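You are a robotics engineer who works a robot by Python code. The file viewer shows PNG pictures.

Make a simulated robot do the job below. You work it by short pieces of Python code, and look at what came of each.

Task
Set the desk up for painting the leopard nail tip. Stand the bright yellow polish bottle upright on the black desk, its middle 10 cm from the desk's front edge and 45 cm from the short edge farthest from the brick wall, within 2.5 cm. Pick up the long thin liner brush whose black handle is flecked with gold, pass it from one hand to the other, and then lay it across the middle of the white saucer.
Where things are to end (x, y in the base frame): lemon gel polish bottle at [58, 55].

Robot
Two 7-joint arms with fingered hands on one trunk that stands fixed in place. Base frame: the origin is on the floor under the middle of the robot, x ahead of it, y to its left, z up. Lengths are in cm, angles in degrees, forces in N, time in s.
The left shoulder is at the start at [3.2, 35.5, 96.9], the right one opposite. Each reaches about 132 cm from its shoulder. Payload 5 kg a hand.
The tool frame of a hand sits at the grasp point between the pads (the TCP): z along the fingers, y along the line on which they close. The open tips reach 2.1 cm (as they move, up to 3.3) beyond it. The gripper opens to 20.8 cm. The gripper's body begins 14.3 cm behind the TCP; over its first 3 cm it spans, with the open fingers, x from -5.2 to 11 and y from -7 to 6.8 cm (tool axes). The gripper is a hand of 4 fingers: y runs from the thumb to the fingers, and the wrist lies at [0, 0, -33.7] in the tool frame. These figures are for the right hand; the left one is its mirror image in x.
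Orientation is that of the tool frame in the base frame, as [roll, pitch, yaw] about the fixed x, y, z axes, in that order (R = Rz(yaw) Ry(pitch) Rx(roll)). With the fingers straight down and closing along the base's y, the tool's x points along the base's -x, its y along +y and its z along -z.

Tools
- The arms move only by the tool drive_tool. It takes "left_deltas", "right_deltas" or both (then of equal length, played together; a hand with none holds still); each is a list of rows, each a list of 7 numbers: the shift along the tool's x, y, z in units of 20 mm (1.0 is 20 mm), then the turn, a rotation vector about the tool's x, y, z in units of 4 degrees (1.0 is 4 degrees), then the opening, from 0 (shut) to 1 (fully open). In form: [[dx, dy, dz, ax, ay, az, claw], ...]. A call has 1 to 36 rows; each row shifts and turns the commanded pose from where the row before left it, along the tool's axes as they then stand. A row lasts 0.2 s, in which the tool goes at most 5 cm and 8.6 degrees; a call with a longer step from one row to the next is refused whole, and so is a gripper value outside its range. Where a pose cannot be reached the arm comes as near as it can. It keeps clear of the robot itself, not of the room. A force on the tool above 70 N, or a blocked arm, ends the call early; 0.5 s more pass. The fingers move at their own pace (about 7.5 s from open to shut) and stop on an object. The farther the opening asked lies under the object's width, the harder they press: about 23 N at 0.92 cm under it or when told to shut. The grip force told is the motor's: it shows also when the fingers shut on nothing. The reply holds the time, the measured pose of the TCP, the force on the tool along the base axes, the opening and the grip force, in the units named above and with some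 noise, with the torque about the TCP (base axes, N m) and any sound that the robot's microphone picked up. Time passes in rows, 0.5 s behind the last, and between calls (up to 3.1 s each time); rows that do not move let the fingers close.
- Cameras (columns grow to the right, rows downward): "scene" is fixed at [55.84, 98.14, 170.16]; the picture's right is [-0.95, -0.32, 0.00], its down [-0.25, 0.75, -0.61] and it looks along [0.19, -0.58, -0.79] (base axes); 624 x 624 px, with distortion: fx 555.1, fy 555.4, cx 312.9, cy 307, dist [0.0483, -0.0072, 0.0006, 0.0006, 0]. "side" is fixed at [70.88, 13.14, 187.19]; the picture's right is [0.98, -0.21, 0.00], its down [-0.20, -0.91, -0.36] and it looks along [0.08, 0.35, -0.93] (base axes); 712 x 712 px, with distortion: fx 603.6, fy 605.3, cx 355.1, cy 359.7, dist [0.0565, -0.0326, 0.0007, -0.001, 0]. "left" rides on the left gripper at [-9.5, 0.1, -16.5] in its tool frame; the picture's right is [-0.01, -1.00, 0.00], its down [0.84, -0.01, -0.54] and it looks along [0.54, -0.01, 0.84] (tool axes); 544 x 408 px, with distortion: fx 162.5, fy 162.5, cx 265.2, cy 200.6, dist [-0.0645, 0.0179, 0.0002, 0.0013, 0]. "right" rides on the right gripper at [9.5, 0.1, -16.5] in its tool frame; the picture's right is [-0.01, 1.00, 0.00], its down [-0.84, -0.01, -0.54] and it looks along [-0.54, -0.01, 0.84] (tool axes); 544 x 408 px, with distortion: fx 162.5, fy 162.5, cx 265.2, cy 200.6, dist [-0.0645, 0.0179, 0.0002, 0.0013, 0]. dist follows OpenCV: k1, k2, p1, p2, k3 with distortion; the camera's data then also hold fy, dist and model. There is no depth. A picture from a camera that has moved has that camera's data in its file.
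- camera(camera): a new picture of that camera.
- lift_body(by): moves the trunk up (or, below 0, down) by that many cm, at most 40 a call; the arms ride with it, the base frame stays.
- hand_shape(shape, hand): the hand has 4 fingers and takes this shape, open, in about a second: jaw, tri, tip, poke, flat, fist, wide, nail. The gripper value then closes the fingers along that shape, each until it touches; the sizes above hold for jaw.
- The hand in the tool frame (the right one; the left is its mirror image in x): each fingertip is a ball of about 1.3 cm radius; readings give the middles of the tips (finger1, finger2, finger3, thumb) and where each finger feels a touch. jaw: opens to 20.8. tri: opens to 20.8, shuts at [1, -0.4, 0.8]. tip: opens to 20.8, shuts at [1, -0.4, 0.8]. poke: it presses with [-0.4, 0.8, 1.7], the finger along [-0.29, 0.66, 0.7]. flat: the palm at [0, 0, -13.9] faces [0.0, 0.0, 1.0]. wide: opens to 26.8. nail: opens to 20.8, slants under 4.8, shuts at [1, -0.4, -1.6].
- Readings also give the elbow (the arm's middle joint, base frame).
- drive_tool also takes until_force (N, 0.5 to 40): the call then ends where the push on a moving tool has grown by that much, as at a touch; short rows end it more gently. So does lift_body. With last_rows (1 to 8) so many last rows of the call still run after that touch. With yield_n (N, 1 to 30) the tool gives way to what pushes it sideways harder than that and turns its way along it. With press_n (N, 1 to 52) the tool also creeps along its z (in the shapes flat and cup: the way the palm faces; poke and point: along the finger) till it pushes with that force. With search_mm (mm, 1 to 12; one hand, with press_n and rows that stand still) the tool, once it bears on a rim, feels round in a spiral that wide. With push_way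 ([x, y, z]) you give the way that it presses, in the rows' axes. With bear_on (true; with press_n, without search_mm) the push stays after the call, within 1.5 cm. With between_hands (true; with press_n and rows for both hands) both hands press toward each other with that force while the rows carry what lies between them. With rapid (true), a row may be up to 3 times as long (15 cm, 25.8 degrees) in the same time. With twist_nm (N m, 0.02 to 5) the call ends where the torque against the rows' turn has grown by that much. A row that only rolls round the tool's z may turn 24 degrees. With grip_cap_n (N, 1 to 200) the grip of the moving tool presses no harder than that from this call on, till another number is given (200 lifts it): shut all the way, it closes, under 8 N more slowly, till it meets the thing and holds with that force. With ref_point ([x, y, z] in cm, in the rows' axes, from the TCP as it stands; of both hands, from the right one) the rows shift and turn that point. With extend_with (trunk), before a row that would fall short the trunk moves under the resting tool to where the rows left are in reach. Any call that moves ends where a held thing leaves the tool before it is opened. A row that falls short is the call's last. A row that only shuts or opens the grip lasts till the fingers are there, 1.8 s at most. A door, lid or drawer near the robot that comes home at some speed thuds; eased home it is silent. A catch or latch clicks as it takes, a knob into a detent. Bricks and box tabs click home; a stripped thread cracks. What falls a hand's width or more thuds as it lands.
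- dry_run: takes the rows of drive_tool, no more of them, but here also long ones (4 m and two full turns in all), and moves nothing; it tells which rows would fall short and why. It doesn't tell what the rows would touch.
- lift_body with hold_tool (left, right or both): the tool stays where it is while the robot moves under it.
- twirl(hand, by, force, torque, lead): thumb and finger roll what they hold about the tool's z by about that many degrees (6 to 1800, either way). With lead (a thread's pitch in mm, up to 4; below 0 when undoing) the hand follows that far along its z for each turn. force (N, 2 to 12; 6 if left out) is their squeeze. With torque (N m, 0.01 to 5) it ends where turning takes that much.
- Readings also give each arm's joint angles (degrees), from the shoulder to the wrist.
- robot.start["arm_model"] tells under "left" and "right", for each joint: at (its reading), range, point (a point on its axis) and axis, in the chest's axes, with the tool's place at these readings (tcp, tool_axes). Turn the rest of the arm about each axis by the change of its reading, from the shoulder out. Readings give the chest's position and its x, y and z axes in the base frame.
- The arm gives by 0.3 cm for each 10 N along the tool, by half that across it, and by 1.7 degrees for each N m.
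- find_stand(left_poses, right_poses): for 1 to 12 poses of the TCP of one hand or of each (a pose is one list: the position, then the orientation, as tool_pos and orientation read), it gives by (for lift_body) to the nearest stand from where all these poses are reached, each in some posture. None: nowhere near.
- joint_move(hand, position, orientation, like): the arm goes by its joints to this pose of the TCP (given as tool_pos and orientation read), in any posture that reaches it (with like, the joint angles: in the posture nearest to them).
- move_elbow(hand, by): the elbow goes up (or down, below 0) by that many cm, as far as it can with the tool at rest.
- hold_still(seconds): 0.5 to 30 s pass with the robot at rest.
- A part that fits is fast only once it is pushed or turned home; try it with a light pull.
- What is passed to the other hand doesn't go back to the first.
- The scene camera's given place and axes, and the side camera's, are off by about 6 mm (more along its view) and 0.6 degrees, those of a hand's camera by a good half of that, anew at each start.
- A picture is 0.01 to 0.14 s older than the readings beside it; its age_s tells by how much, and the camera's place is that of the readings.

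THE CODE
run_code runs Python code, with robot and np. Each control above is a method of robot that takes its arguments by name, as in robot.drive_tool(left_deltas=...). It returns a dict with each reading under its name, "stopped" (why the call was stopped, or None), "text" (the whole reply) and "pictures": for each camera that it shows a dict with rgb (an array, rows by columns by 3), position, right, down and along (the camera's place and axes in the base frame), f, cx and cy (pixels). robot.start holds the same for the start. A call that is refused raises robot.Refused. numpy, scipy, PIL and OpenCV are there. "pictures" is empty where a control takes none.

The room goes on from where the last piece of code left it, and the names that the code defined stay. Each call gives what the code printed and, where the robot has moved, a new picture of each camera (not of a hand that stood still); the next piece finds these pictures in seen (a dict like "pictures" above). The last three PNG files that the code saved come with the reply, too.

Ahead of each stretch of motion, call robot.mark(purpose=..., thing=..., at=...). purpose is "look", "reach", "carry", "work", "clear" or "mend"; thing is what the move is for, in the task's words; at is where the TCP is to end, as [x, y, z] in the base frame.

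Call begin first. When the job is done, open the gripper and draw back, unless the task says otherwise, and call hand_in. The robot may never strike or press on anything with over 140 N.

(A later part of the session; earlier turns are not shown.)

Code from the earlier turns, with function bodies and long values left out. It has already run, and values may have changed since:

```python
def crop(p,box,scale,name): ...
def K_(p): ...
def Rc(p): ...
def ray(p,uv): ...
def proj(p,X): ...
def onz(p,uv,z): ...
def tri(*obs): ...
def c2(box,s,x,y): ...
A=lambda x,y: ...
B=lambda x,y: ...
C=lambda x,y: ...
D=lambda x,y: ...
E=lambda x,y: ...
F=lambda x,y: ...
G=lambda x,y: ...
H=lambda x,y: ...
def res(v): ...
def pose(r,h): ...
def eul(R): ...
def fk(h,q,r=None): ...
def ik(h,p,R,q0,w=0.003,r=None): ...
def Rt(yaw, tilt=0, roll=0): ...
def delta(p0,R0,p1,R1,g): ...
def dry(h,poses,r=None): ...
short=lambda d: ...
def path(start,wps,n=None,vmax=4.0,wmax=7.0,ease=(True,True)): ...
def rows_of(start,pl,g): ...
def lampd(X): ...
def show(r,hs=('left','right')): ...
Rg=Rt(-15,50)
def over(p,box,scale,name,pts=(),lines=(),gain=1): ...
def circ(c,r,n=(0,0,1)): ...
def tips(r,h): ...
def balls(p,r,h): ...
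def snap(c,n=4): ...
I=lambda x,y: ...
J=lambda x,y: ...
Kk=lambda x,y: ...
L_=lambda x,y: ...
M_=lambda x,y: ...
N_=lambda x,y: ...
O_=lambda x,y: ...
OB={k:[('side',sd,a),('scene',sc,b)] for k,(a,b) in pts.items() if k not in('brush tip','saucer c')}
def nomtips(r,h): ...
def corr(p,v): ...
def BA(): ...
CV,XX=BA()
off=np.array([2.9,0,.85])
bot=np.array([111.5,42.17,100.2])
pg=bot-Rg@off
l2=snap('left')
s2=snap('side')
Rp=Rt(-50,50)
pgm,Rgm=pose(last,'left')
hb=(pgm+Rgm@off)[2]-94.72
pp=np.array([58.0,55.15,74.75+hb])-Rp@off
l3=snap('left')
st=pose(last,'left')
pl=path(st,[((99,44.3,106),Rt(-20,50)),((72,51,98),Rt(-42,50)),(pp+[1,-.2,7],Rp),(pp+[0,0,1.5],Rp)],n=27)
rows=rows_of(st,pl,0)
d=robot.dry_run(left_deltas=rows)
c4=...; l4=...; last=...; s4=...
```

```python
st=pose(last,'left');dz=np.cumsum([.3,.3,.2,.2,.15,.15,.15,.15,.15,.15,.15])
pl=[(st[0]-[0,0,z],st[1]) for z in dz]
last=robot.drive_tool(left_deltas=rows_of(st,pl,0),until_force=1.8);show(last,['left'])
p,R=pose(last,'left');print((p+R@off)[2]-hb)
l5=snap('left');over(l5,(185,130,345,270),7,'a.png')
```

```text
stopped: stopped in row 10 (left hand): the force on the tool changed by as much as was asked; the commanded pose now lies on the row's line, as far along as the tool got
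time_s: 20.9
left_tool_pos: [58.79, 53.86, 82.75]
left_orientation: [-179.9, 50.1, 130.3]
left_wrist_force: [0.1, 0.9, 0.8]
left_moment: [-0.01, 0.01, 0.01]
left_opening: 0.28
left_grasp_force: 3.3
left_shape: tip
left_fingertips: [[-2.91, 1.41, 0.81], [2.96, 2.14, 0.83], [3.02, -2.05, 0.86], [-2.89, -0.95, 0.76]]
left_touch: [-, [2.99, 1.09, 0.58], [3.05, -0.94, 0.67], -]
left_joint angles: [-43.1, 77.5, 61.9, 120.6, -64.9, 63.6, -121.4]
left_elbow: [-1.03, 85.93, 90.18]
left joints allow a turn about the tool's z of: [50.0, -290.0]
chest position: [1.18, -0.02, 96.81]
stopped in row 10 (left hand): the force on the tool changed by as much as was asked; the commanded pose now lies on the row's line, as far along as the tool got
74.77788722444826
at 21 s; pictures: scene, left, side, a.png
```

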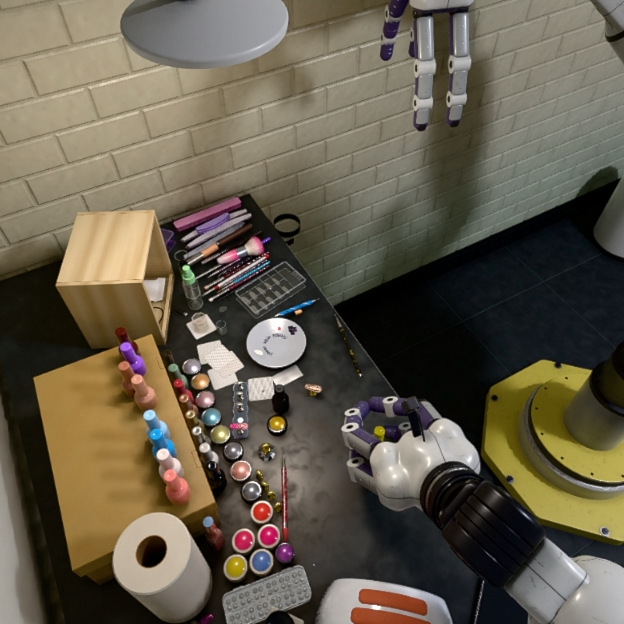

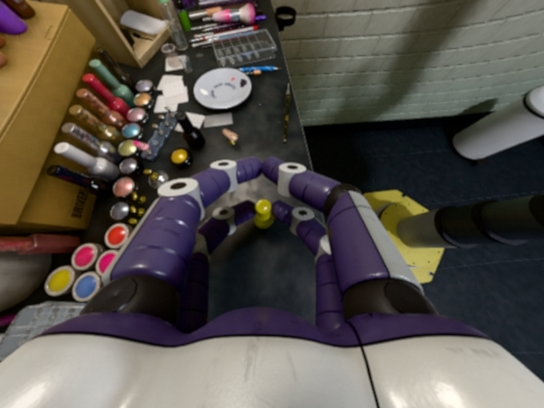

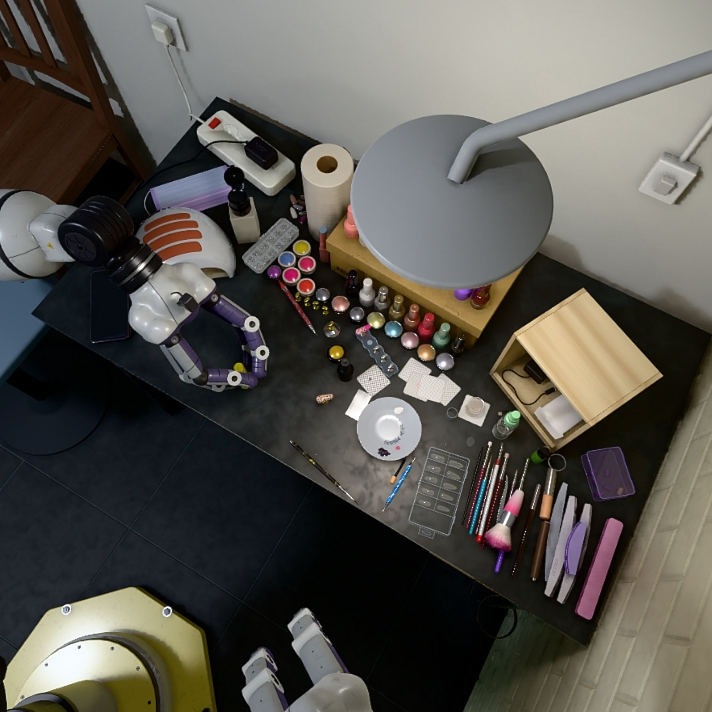

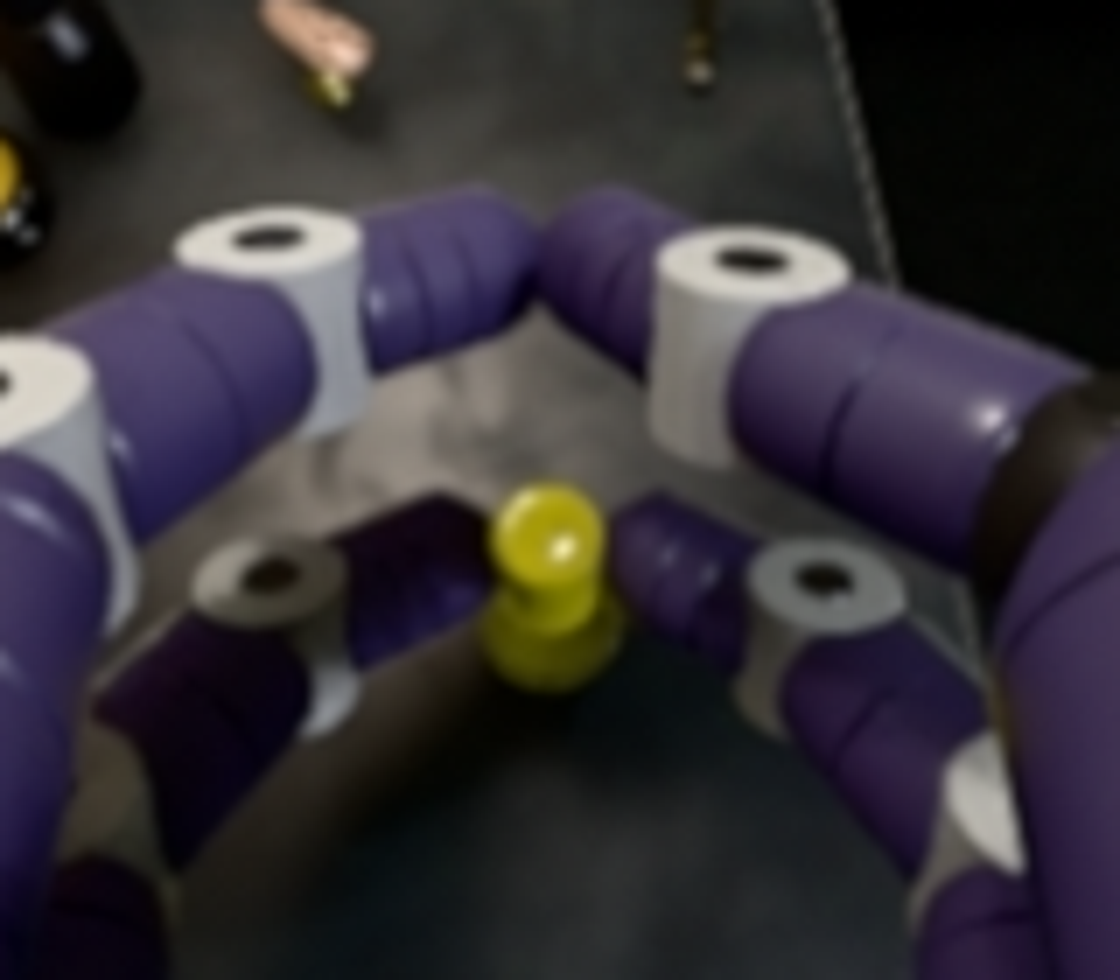

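```python
Q=lambda x,y:c2((165,60),5,x,y)
for n,u in [('brush end',Q(596,425)),('gold',Q(604,316)),('red dot',Q(346,127)),('cream',Q(208,188)),('purple',Q(394,145)),('orange',Q(463,94)),('paper',Q(347,344)),('blk cap',Q(101,312)),('dot tip',Q(573,72))]: OB[n].append(('left',l4,u))
CV,XX=BA();print(CV)
for k in ['brush end','gold','ferrule start','paper','red dot','pad1']:print(k,XX[k])
sdc=corr(s4,CV['side']);scc=corr(c4,CV['scene'])
for cam,a,b in [(sdc,A(100,503),A(347,733)),(scc,B(846,640),B(723,338)),(corr(l4,CV['left']),Q(596,431),Q(610,200))]: print(onz(cam,a,75.2),onz(cam,b,75.2))
B0=onz(sdc,A(100,503),75.2);ub=onz(sdc,A(347,733),75.2)-B0;print(np.linalg.norm(ub),np.linalg.norm(onz(sdc,A(443,823),75.2)-B0),np.linalg.norm(onz(sdc,A(424,804),75.2)-B0));ub/=np.linalg.norm(ub);yb=np.degrees(np.arctan2(ub[1],ub[0]));print(B0,ub,yb)
nb=np.array([-ub[1],ub[0],0])
over(sdc,(280,430,365,515),12,'a.png',lines=[np.array([B0+s*.35*nb,B0+s*.35*nb+12.5*ub]) for s in(-1,1)],gain=1.7)
Rb=Rt(yb,0);pb=B0+4.1*ub;pb[2]=79.5
st=pose(last,'left')
pl=path(st,[((60.3,50.8,88),Rt(-51,38)),((65.5,40,85.5),Rt(yb,8)),(pb,Rb)],n=32)
q=np.array(last['left_joint angles'])
for i,(p,R) in enumerate(pl):
    q,e=ik('left',p,R,q)
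    if i%4==3: print(q,round(e,2),fk('left',q)[2][3])
print(short(robot.dry_run(left_deltas=rows_of(st,pl,.1))))
```

```text
rms 0.5607248791212719
{'side': array([-0.37, -0.03,  0.15, -0.22,  0.08, -0.25]), 'scene': array([ 0.17, -0.02, -0.62,  0.12,  0.09,  0.07]), 'left': array([ 0.25, -0.11, -0.2 , -0.02, -0.06,  0.04]), 'right': array([ 0.13,  0.18,  0.33, -0.29,  0.04, -0.79])}
brush end [64.58 41.17 75.31]
gold [67.72 36.65 75.44]
ferrule start [71.72 31.05 75.39]
paper [75.5  44.4  74.65]
red dot [83.84 35.7  75.47]
pad1 [100.43  36.49  74.61]
[64.31 41.4  75.2 ] [71.68 31.08 75.2 ]
[64.43 41.45 75.2 ] [71.8  30.93 75.2 ]
[64.53 41.24 75.2 ] [71.84 31.01 75.2 ]
12.682954259880868 17.437731033157245 16.476800750876443
[64.31 41.4  75.2 ] [ 0.58 -0.81  0.  ] -54.46172795288542
[ -42.08   82.27   64.02  119.97  -65.44   67.39 -116.44] 0.0 [ 1.83 86.46 93.05]
[ -40.91   90.5    65.55  118.04  -65.72   72.71 -110.43] 0.0 [ 6.94 86.44 98.42]
[ -41.35   98.44   65.    116.49  -66.43   75.48 -106.36] 0.0 [ 11.84  85.43 103.37]
[ -42.24  106.95   64.21  114.28  -66.44   77.85 -102.97] 0.0 [ 17.11  83.29 108.32]
[ -43.58  115.65   63.37  111.29  -65.92   80.26 -100.27] 0.0 [ 22.47  80.02 112.78]
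[-45.3  124.02  62.4  107.63 -65.22  82.95 -98.15] 0.0 [ 27.59  75.91 116.29]
[-48.05 129.76  60.71 105.54 -66.04  83.63 -96.33] 0.0 [ 31.55  72.62 117.44]
[-49.88 132.05  59.63 104.93 -66.97  83.21 -95.44] 0.0 [ 33.37  71.21 117.34]
every row is in reach
at 21 s; pictures: scene, side, a.png
```

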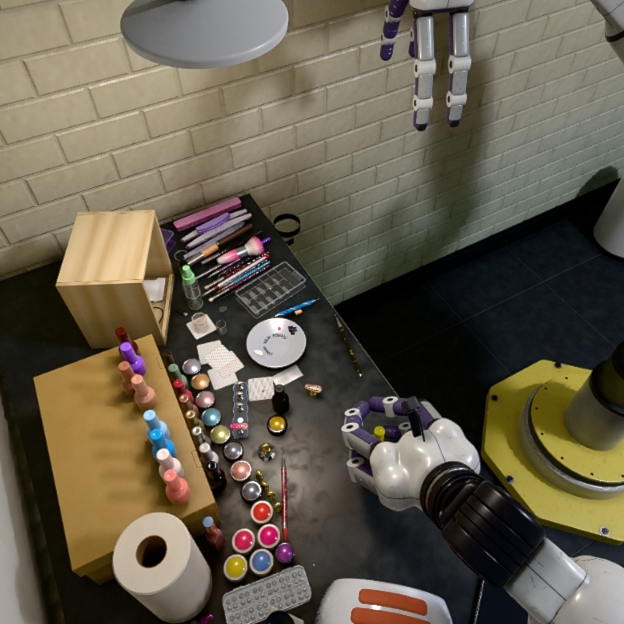

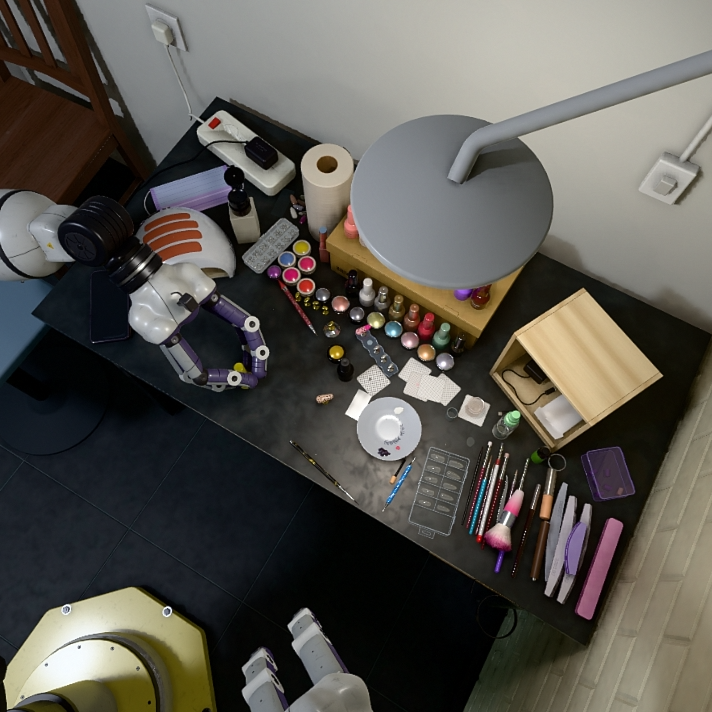

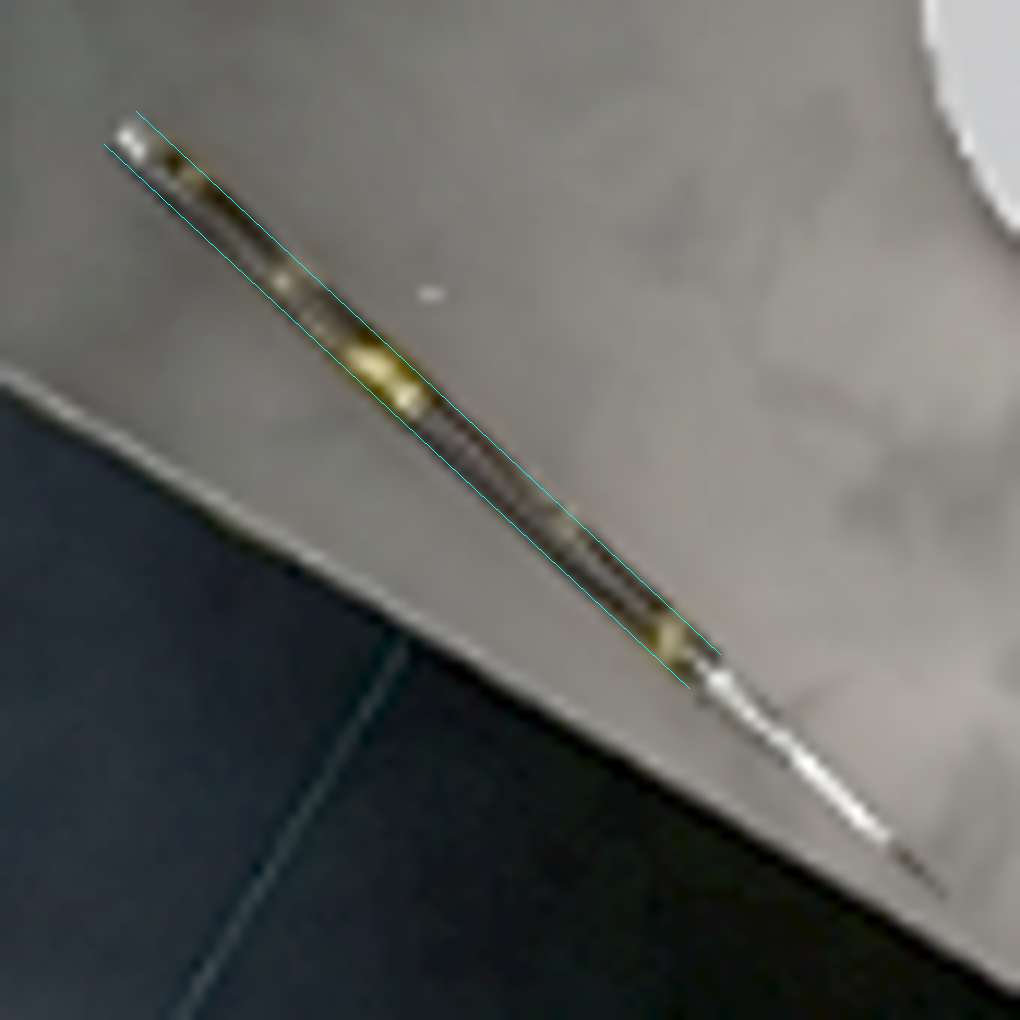

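```python
B0=np.array([64.4,41.38,75.2]);ub=np.array([71.76,31.02,75.2])-B0;ub/=np.linalg.norm(ub);yb=np.degrees(np.arctan2(ub[1],ub[0]));nb=np.array([-ub[1],ub[0],0])
Rb=Rt(yb,0);pb=B0+4.2*ub;pb[2]=79.0
robot.mark(purpose='clear',thing='bright yellow polish bottle',at=list(last['left_tool_pos']))
last=robot.drive_tool(left_deltas=[[0,0,0,0,0,0,.2]]);show(last,['left'])
robot.mark(purpose='reach',thing='liner brush',at=[float(pb[0]),float(pb[1]),75.])
last=robot.hand_shape(shape='nail',hand='left');print(last['left_opening'],last['left_fingertips'],last['time_s'])
st=pose(last,'left')
big=last['left_opening']>15
pl=path(st,[((59.8,52,88.5),Rt(-51,40)),((65.5,40,86),Rt(yb,8)),(pb,Rb)],n=30 if big else 20)
last=robot.drive_tool(left_deltas=rows_of(st,pl,.1 if big else [.2]*8+[.1]*12));show(last,['left'])
l6=snap('left');s6=snap('side');c6=snap('scene');r6=last
bl=[np.array([B0+s*.37*nb,B0+s*.37*nb+12.6*ub]) for s in(-1,1)]
for cam,nm,box,sc_,fn in [(l6,'left',(185,110,345,270),6,'a.png'),(s6,'side',(220,350,380,510),6,'b.png'),(c6,'scene',(280,290,440,450),6,'c.png')]:
    cc=corr(cam,CV[nm]);over(cc,box,sc_,fn,lines=bl+balls(cc,last,'left'),gain=1.5)
```

```text
stopped: None
time_s: 22.1
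left_tool_pos: [58.78, 53.87, 82.74]
left_orientation: [-179.9, 50.1, 130.3]
left_wrist_force: [0.1, -0.4, 0.4]
left_mean force: [0.04, 0.01, 0.27]
left_moment: [-0.02, 0.01, -0.01]
left_opening: 4.27
left_grasp_force: 0.0
left_shape: tip
left_fingertips: [[-2.94, 3.47, 0.93], [2.93, 3.26, 0.89], [2.95, -3.35, 0.86], [-2.9, -3.36, 0.8]]
left_joint angles: [-43.1, 77.5, 61.9, 120.6, -64.9, 63.6, -121.5]
left_elbow: [-1.03, 85.93, 90.18]
left joints allow a turn about the tool's z of: [50.0, -290.0]
chest position: [1.18, -0.02, 96.81]
19.29 [[-2.89, 11.5, 0.89], [2.92, 11.53, 0.88], [2.89, -11.53, 0.87], [-2.9, -11.47, 1.08]] 23.0
stopped: None
time_s: 29.4
left_tool_pos: [66.87, 38.18, 78.96]
left_orientation: [179.7, -0.1, 125.4]
left_wrist_force: [-0.5, -0.2, -0.5]
left_moment: [0.04, 0.01, 0.01]
left_opening: 2.13
left_grasp_force: 0.0
left_shape: nail
left_fingertips: [[-2.96, 2.26, -1.64], [2.93, 2.33, -1.57], [2.89, -2.32, -1.69], [-2.82, -2.46, -1.58]]
left_joint angles: [-50.4, 132.0, 59.4, 105.3, -67.7, 82.6, -95.3]
left_elbow: [33.51, 71.25, 117.18]
left joints allow a turn about the tool's z of: [80.0, -280.0]
chest position: [1.18, -0.02, 96.83]
at 29 s; pictures: scene, left, side, a.png, b.png, c.png
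```

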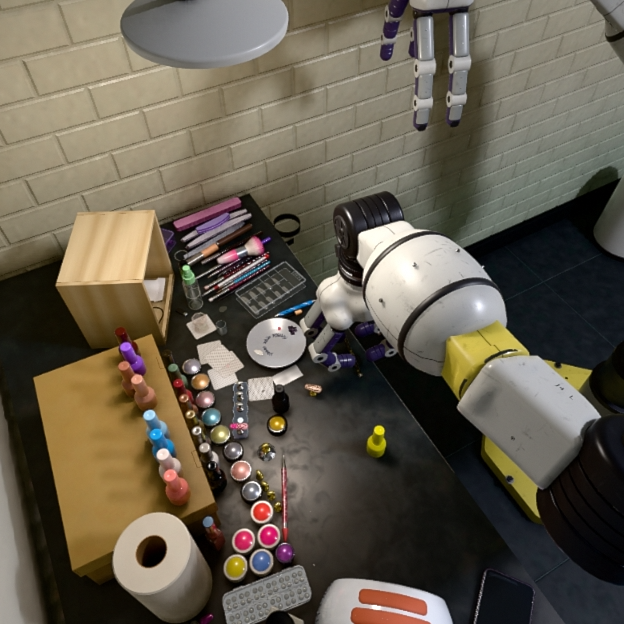

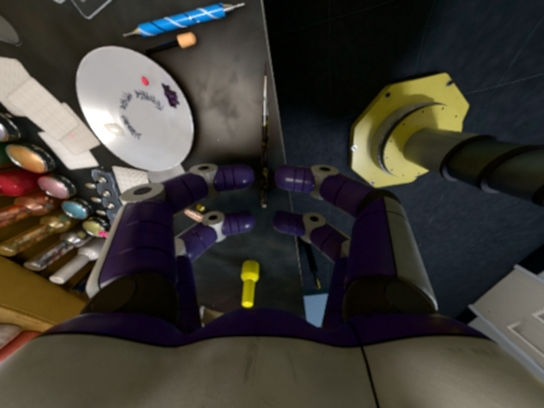

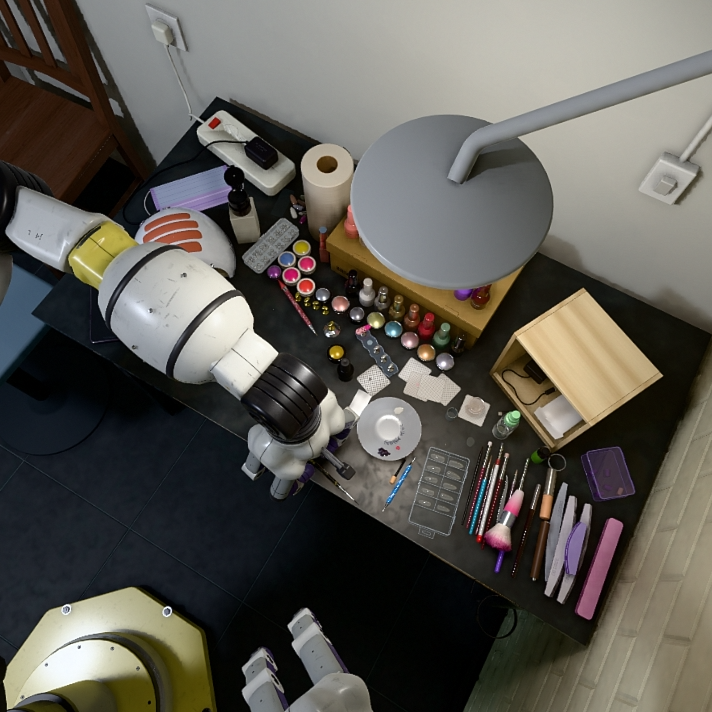

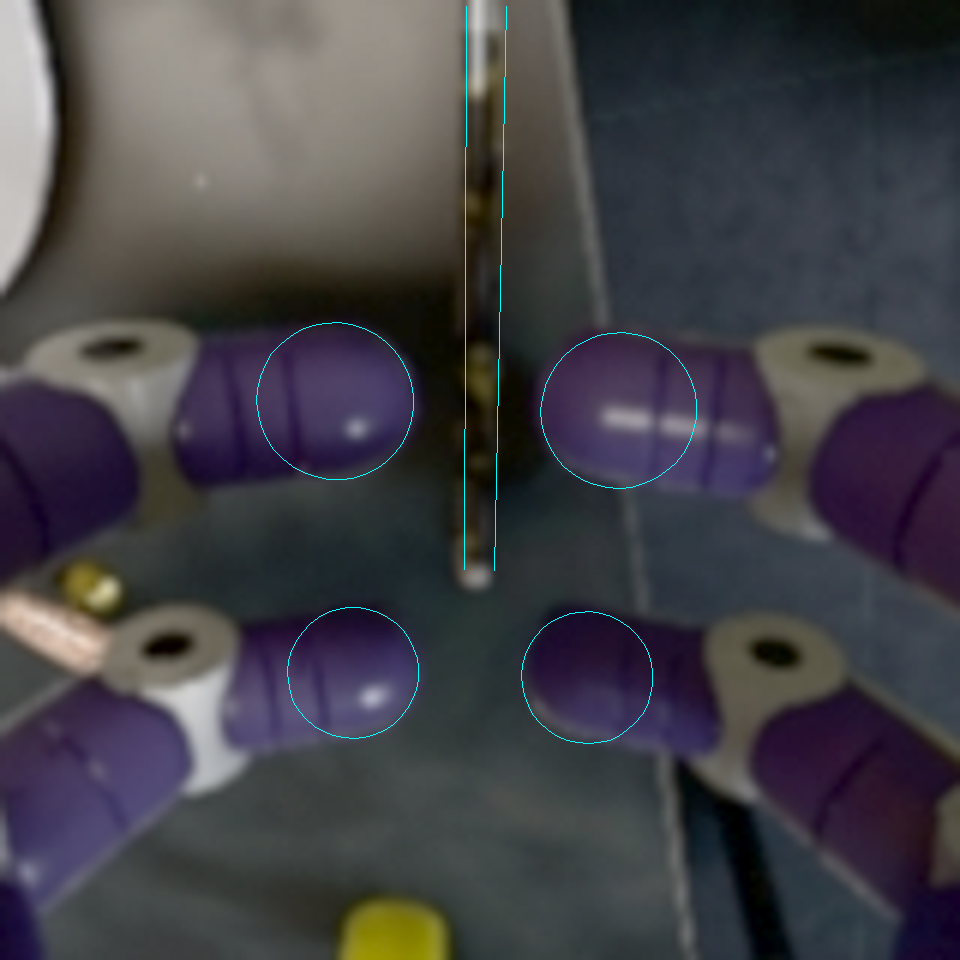

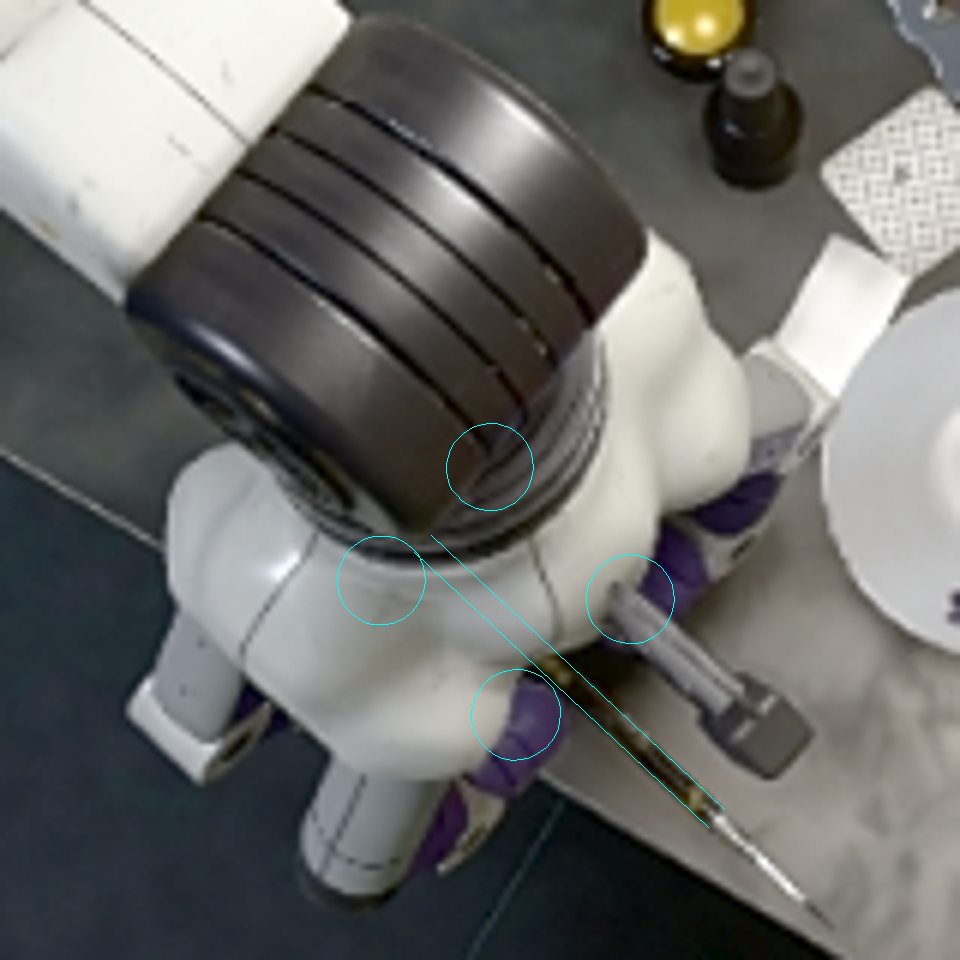

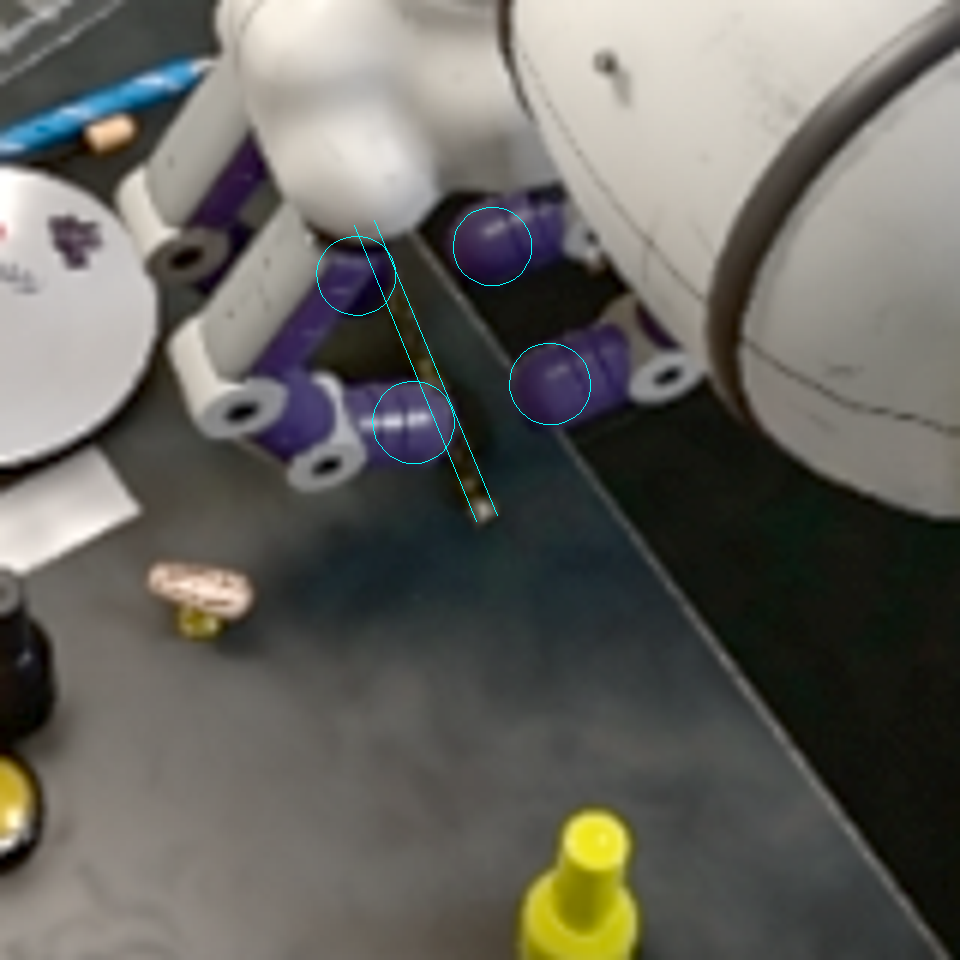

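```python
st=pose(last,'left');tg=B0+4.1*ub+.1*nb;tg[2]=75.1
pl=path(st,[(tg,Rb)],n=6)
last=robot.drive_tool(left_deltas=rows_of(st,pl,.1),until_force=4);show(last,['left'])
p,R=pose(last,'left');lat=(p-B0)@nb;print('s,lat',(p-B0)@ub,lat)
if abs(lat-.1)<.3:
    last=robot.drive_tool(left_deltas=[[0,0,0,0,0,0,.1]]*3,press_n=3);show(last,['left'])
l7=snap('left');cc=corr(l7,CV['left']);over(cc,(185,110,345,270),6,'a.png',lines=balls(cc,last,'left'),gain=1.7)
```

```text
stopped: None
time_s: 31.5
left_tool_pos: [66.7, 37.94, 75.2]
left_orientation: [-179.8, 0.0, 125.2]
left_wrist_force: [0.5, -1.3, 0.4]
left_moment: [0.02, -0.05, -0.01]
left_opening: 2.13
left_grasp_force: 0.0
left_shape: nail
left_fingertips: [[-2.96, 2.26, -1.64], [2.93, 2.33, -1.57], [2.89, -2.32, -1.69], [-2.82, -2.46, -1.58]]
left_joint angles: [-53.0, 131.8, 58.6, 106.2, -69.6, 80.1, -94.7]
left_elbow: [34.45, 71.45, 116.01]
left joints allow a turn about the tool's z of: [80.0, -280.0]
chest position: [1.19, 0.0, 97.13]
s,lat 4.1364049367592255 -0.11727829788127357
stopped: None
time_s: 32.5
left_tool_pos: [66.73, 38.0, 74.78]
left_orientation: [-179.8, -0.3, 125.2]
left_wrist_force: [0.9, 0.0, 0.6]
left_mean force: [0.07, -0.28, 0.0]
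left_moment: [-0.02, -0.02, -0.01]
left_opening: 2.13
left_grasp_force: 0.0
left_shape: nail
left_fingertips: [[-2.96, 2.26, -1.64], [2.93, 2.33, -1.57], [2.89, -2.32, -1.69], [-2.82, -2.46, -1.58]]
left_joint angles: [-53.1, 131.8, 58.4, 106.2, -69.8, 79.9, -94.7]
left_elbow: [34.08, 71.61, 115.79]
left joints allow a turn about the tool's z of: [80.0, -280.0]
chest position: [1.21, 0.01, 97.12]
at 32 s; pictures: scene, left, side, a.png
```

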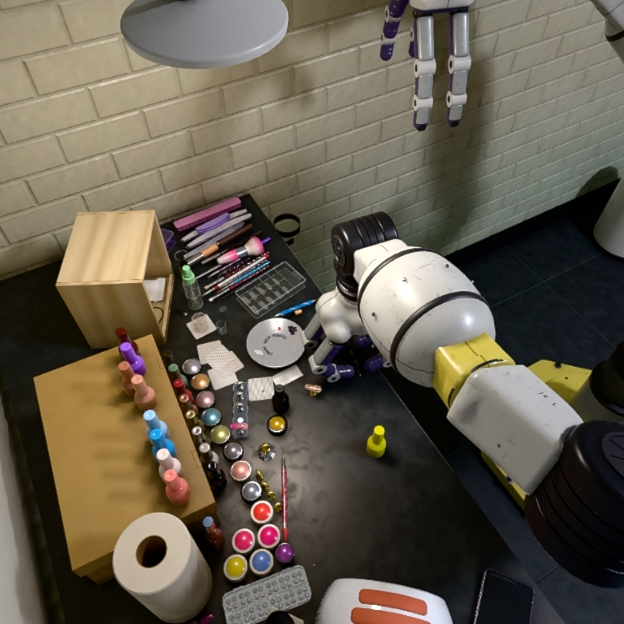

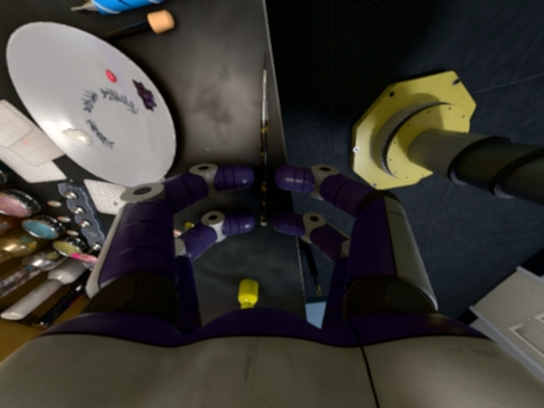

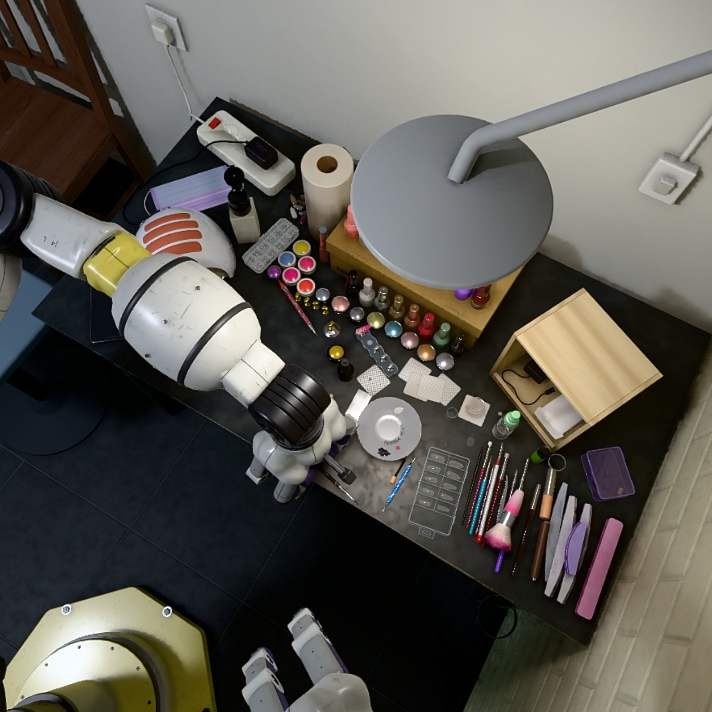

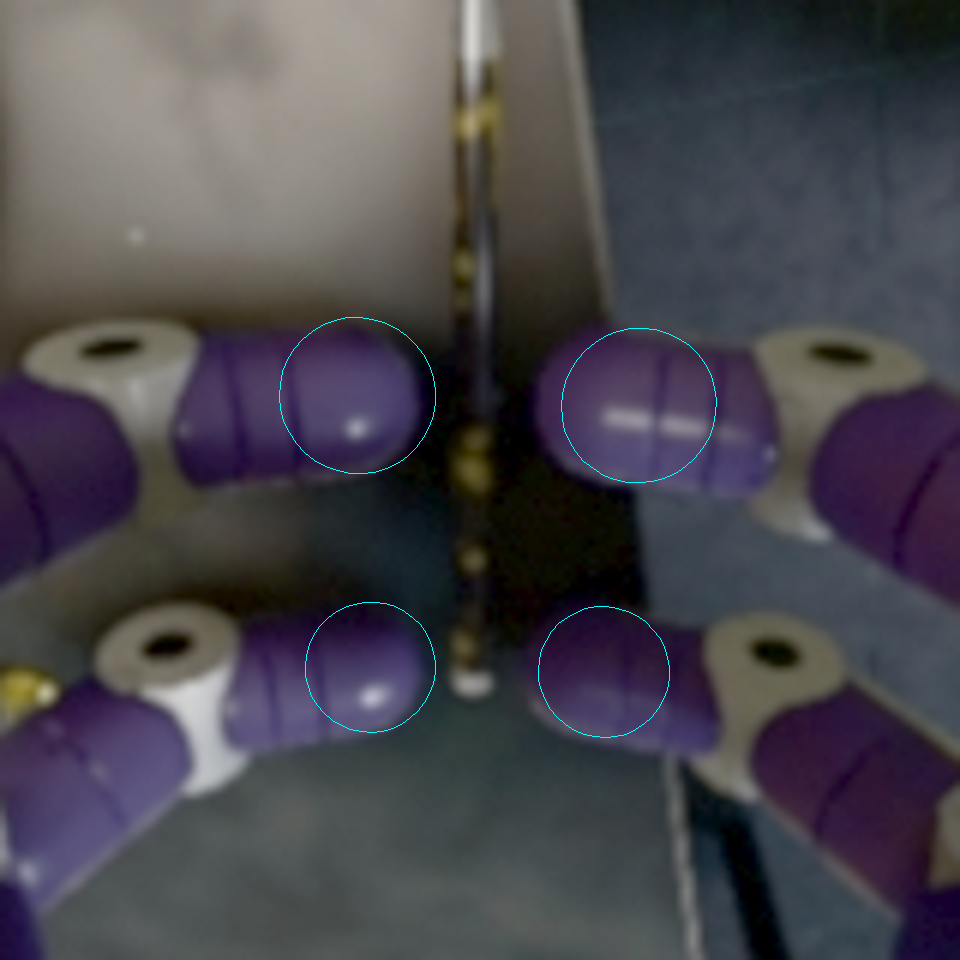

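```python
print(l7['position']-(pose(last,'left')[0]+pose(last,'left')[1]@[-9.5,.1,-16.5]))
last=robot.drive_tool(left_deltas=[[0,0,0,0,0,0,.1]]*5,press_n=3);show(last,['left'])
if last.get('left_touch') or last['left_wrist_force'][2]>1.5:
    last=robot.drive_tool(left_deltas=[[0,0,0,0,0,0,0]]*4,press_n=3,grip_cap_n=5);show(last,['left'])
l8=snap('left');cc=corr(l8,CV['left']);over(cc,(185,110,345,270),6,'a.png',lines=balls(cc,last,'left'),gain=1.7)
```

```text
[0.28 0.28 0.11]
stopped: None
time_s: 33.9
left_tool_pos: [66.84, 37.96, 74.62]
left_orientation: [-179.8, 0.0, 125.3]
left_wrist_force: [-1.4, 0.2, 3.3]
left_mean force: [-0.64, 0.32, 2.51]
left_moment: [0.0, -0.03, -0.05]
left_opening: 2.03
left_grasp_force: 0.0
left_shape: nail
left_fingertips: [[-2.96, 2.26, -1.64], [2.93, 2.33, -1.57], [2.92, -2.24, -1.5], [-2.88, -2.24, -1.53]]
left_touch: [[-3.01, 2.27, -0.29], [2.9, 2.28, -0.36], [2.84, -2.24, -0.28], [-2.94, -2.3, -0.34]]
left_joint angles: [-53.2, 131.8, 58.3, 106.3, -69.9, 79.7, -94.7]
left_elbow: [34.08, 71.61, 115.79]
left joints allow a turn about the tool's z of: [80.0, -280.0]
chest position: [1.19, 0.0, 97.12]
stopped: None
time_s: 35.9
left_tool_pos: [66.81, 37.89, 74.74]
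left_orientation: [-179.8, -0.1, 125.3]
left_wrist_force: [0.1, -0.7, 1.9]
left_mean force: [-0.22, -0.32, 2.9]
left_moment: [-0.01, -0.01, 0.0]
left_opening: 0.18
left_grasp_force: 5.0
left_shape: nail
left_fingertips: [[-2.87, 1.28, -1.6], [2.91, 1.32, -1.54], [2.89, -1.16, -1.62], [-2.85, -1.34, -1.66]]
left_touch: [[-2.56, 0.13, -0.74], [3.24, 0.43, -0.77], [2.62, -0.27, -0.66], [-3.03, -0.48, -0.85]]
left_joint angles: [-53.1, 131.8, 58.3, 106.4, -69.8, 79.7, -94.6]
left_elbow: [34.08, 71.61, 115.79]
left joints allow a turn about the tool's z of: [80.0, -280.0]
chest position: [1.2, 0.0, 97.12]
at 36 s; pictures: scene, left, side, a.png
```

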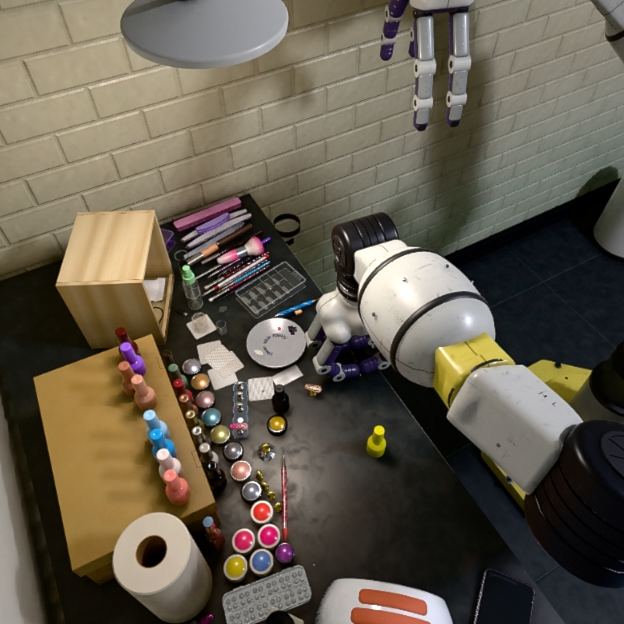

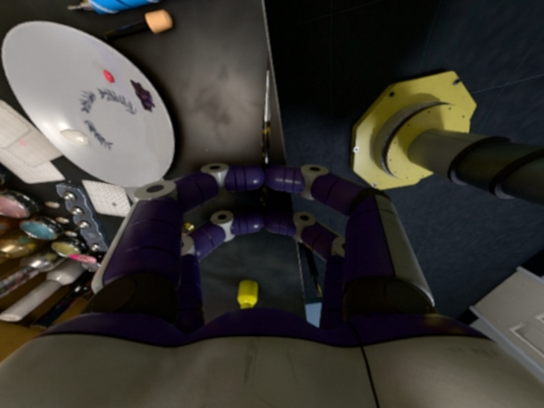

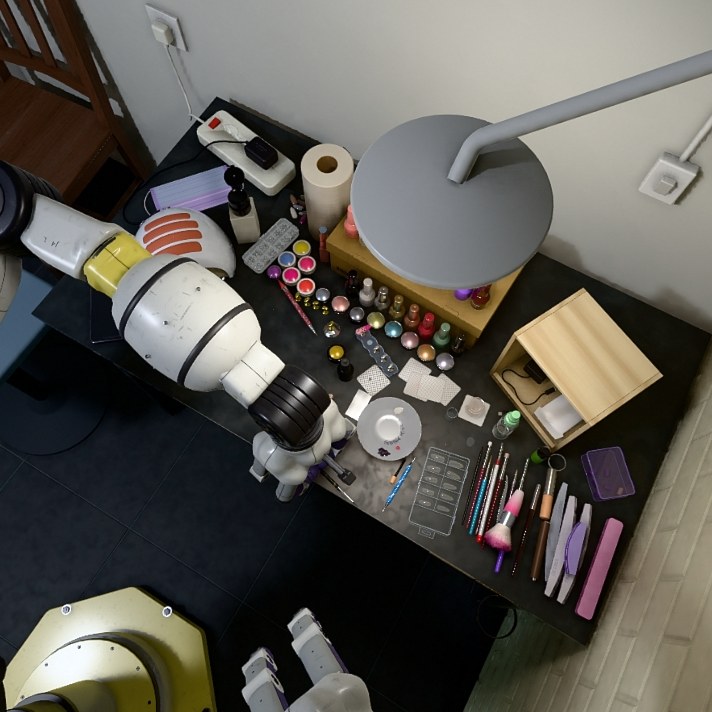

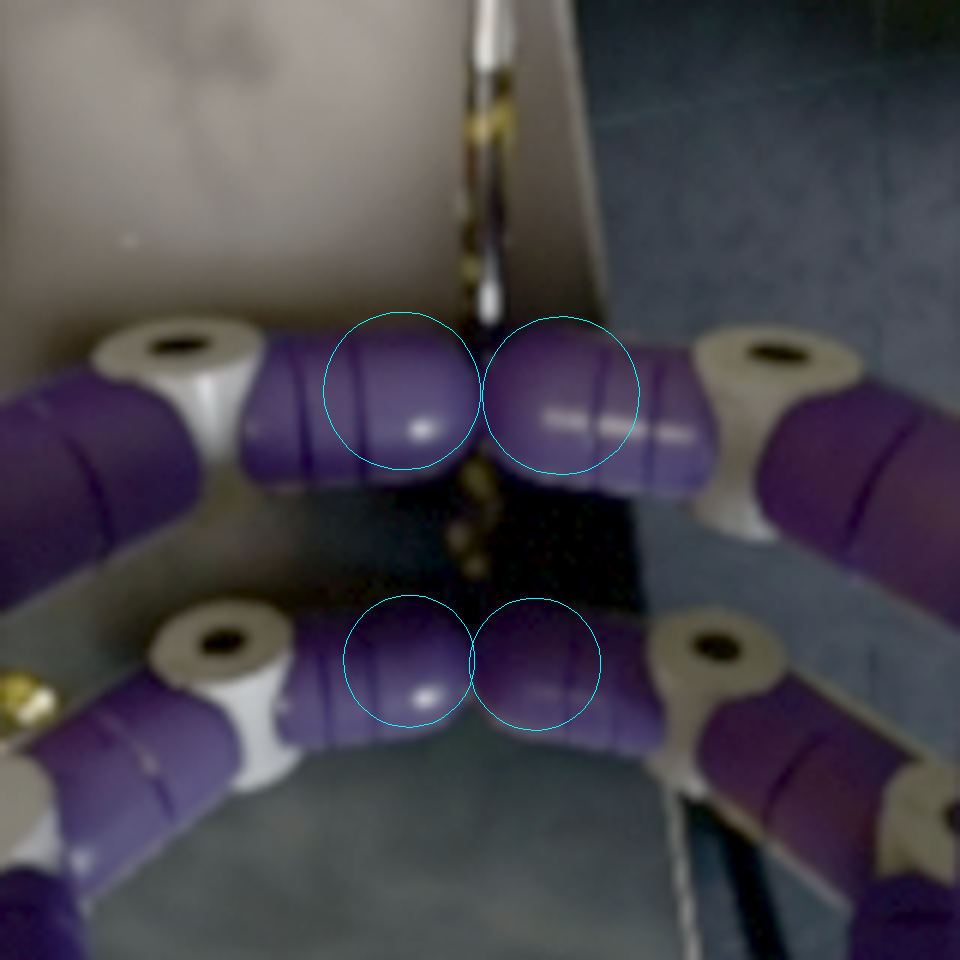

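```python
robot.mark(purpose='carry',thing='liner brush',at=[66.8,37.9,77.5])
last=robot.drive_tool(left_deltas=[[0,0,-.2,0,0,0,0]]+[[0,0,-.4,0,0,0,0]]*3);show(last,['left'])
l9=snap('left');s9=snap('side');c9=snap('scene');r9=last
p,R=pose(last,'left');bl=[np.array([p+R@[4.1,s*.37,-.7],p+R@[-8.6,s*.37,-.7],p+R@[-12.4,0,-.7]]) for s in(-1,1)]
for cam,nm,box,sc_,fn in [(l9,'left',(165,50,365,250),5,'a.png'),(s9,'side',(260,420,380,520),8,'b.png'),(c9,'scene',(290,320,410,420),8,'c.png')]:
    cc=corr(cam,CV[nm]);over(cc,box,sc_,fn,lines=bl,gain=1.6)
```

```text
stopped: None
time_s: 37.2
left_tool_pos: [66.81, 38.03, 77.29]
left_orientation: [-179.7, 0.0, 125.3]
left_wrist_force: [0.1, -0.5, 0.0]
left_moment: [0.03, 0.01, 0.04]
left_opening: 0.18
left_grasp_force: 5.0
left_shape: nail
left_fingertips: [[-2.87, 1.28, -1.6], [2.91, 1.32, -1.54], [2.89, -1.16, -1.62], [-2.85, -1.34, -1.66]]
left_touch: [[-2.55, 0.26, -0.69], [3.32, 0.35, -0.69], [2.76, -0.28, -0.67], [-3.18, -0.52, -0.66]]
left_joint angles: [-51.2, 132.1, 58.7, 105.5, -68.0, 81.4, -95.3]
left_elbow: [33.81, 71.58, 116.81]
left joints allow a turn about the tool's z of: [80.0, -280.0]
chest position: [1.22, 0.01, 97.12]
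at 37 s; pictures: scene, left, side, a.png, b.png, c.png
```

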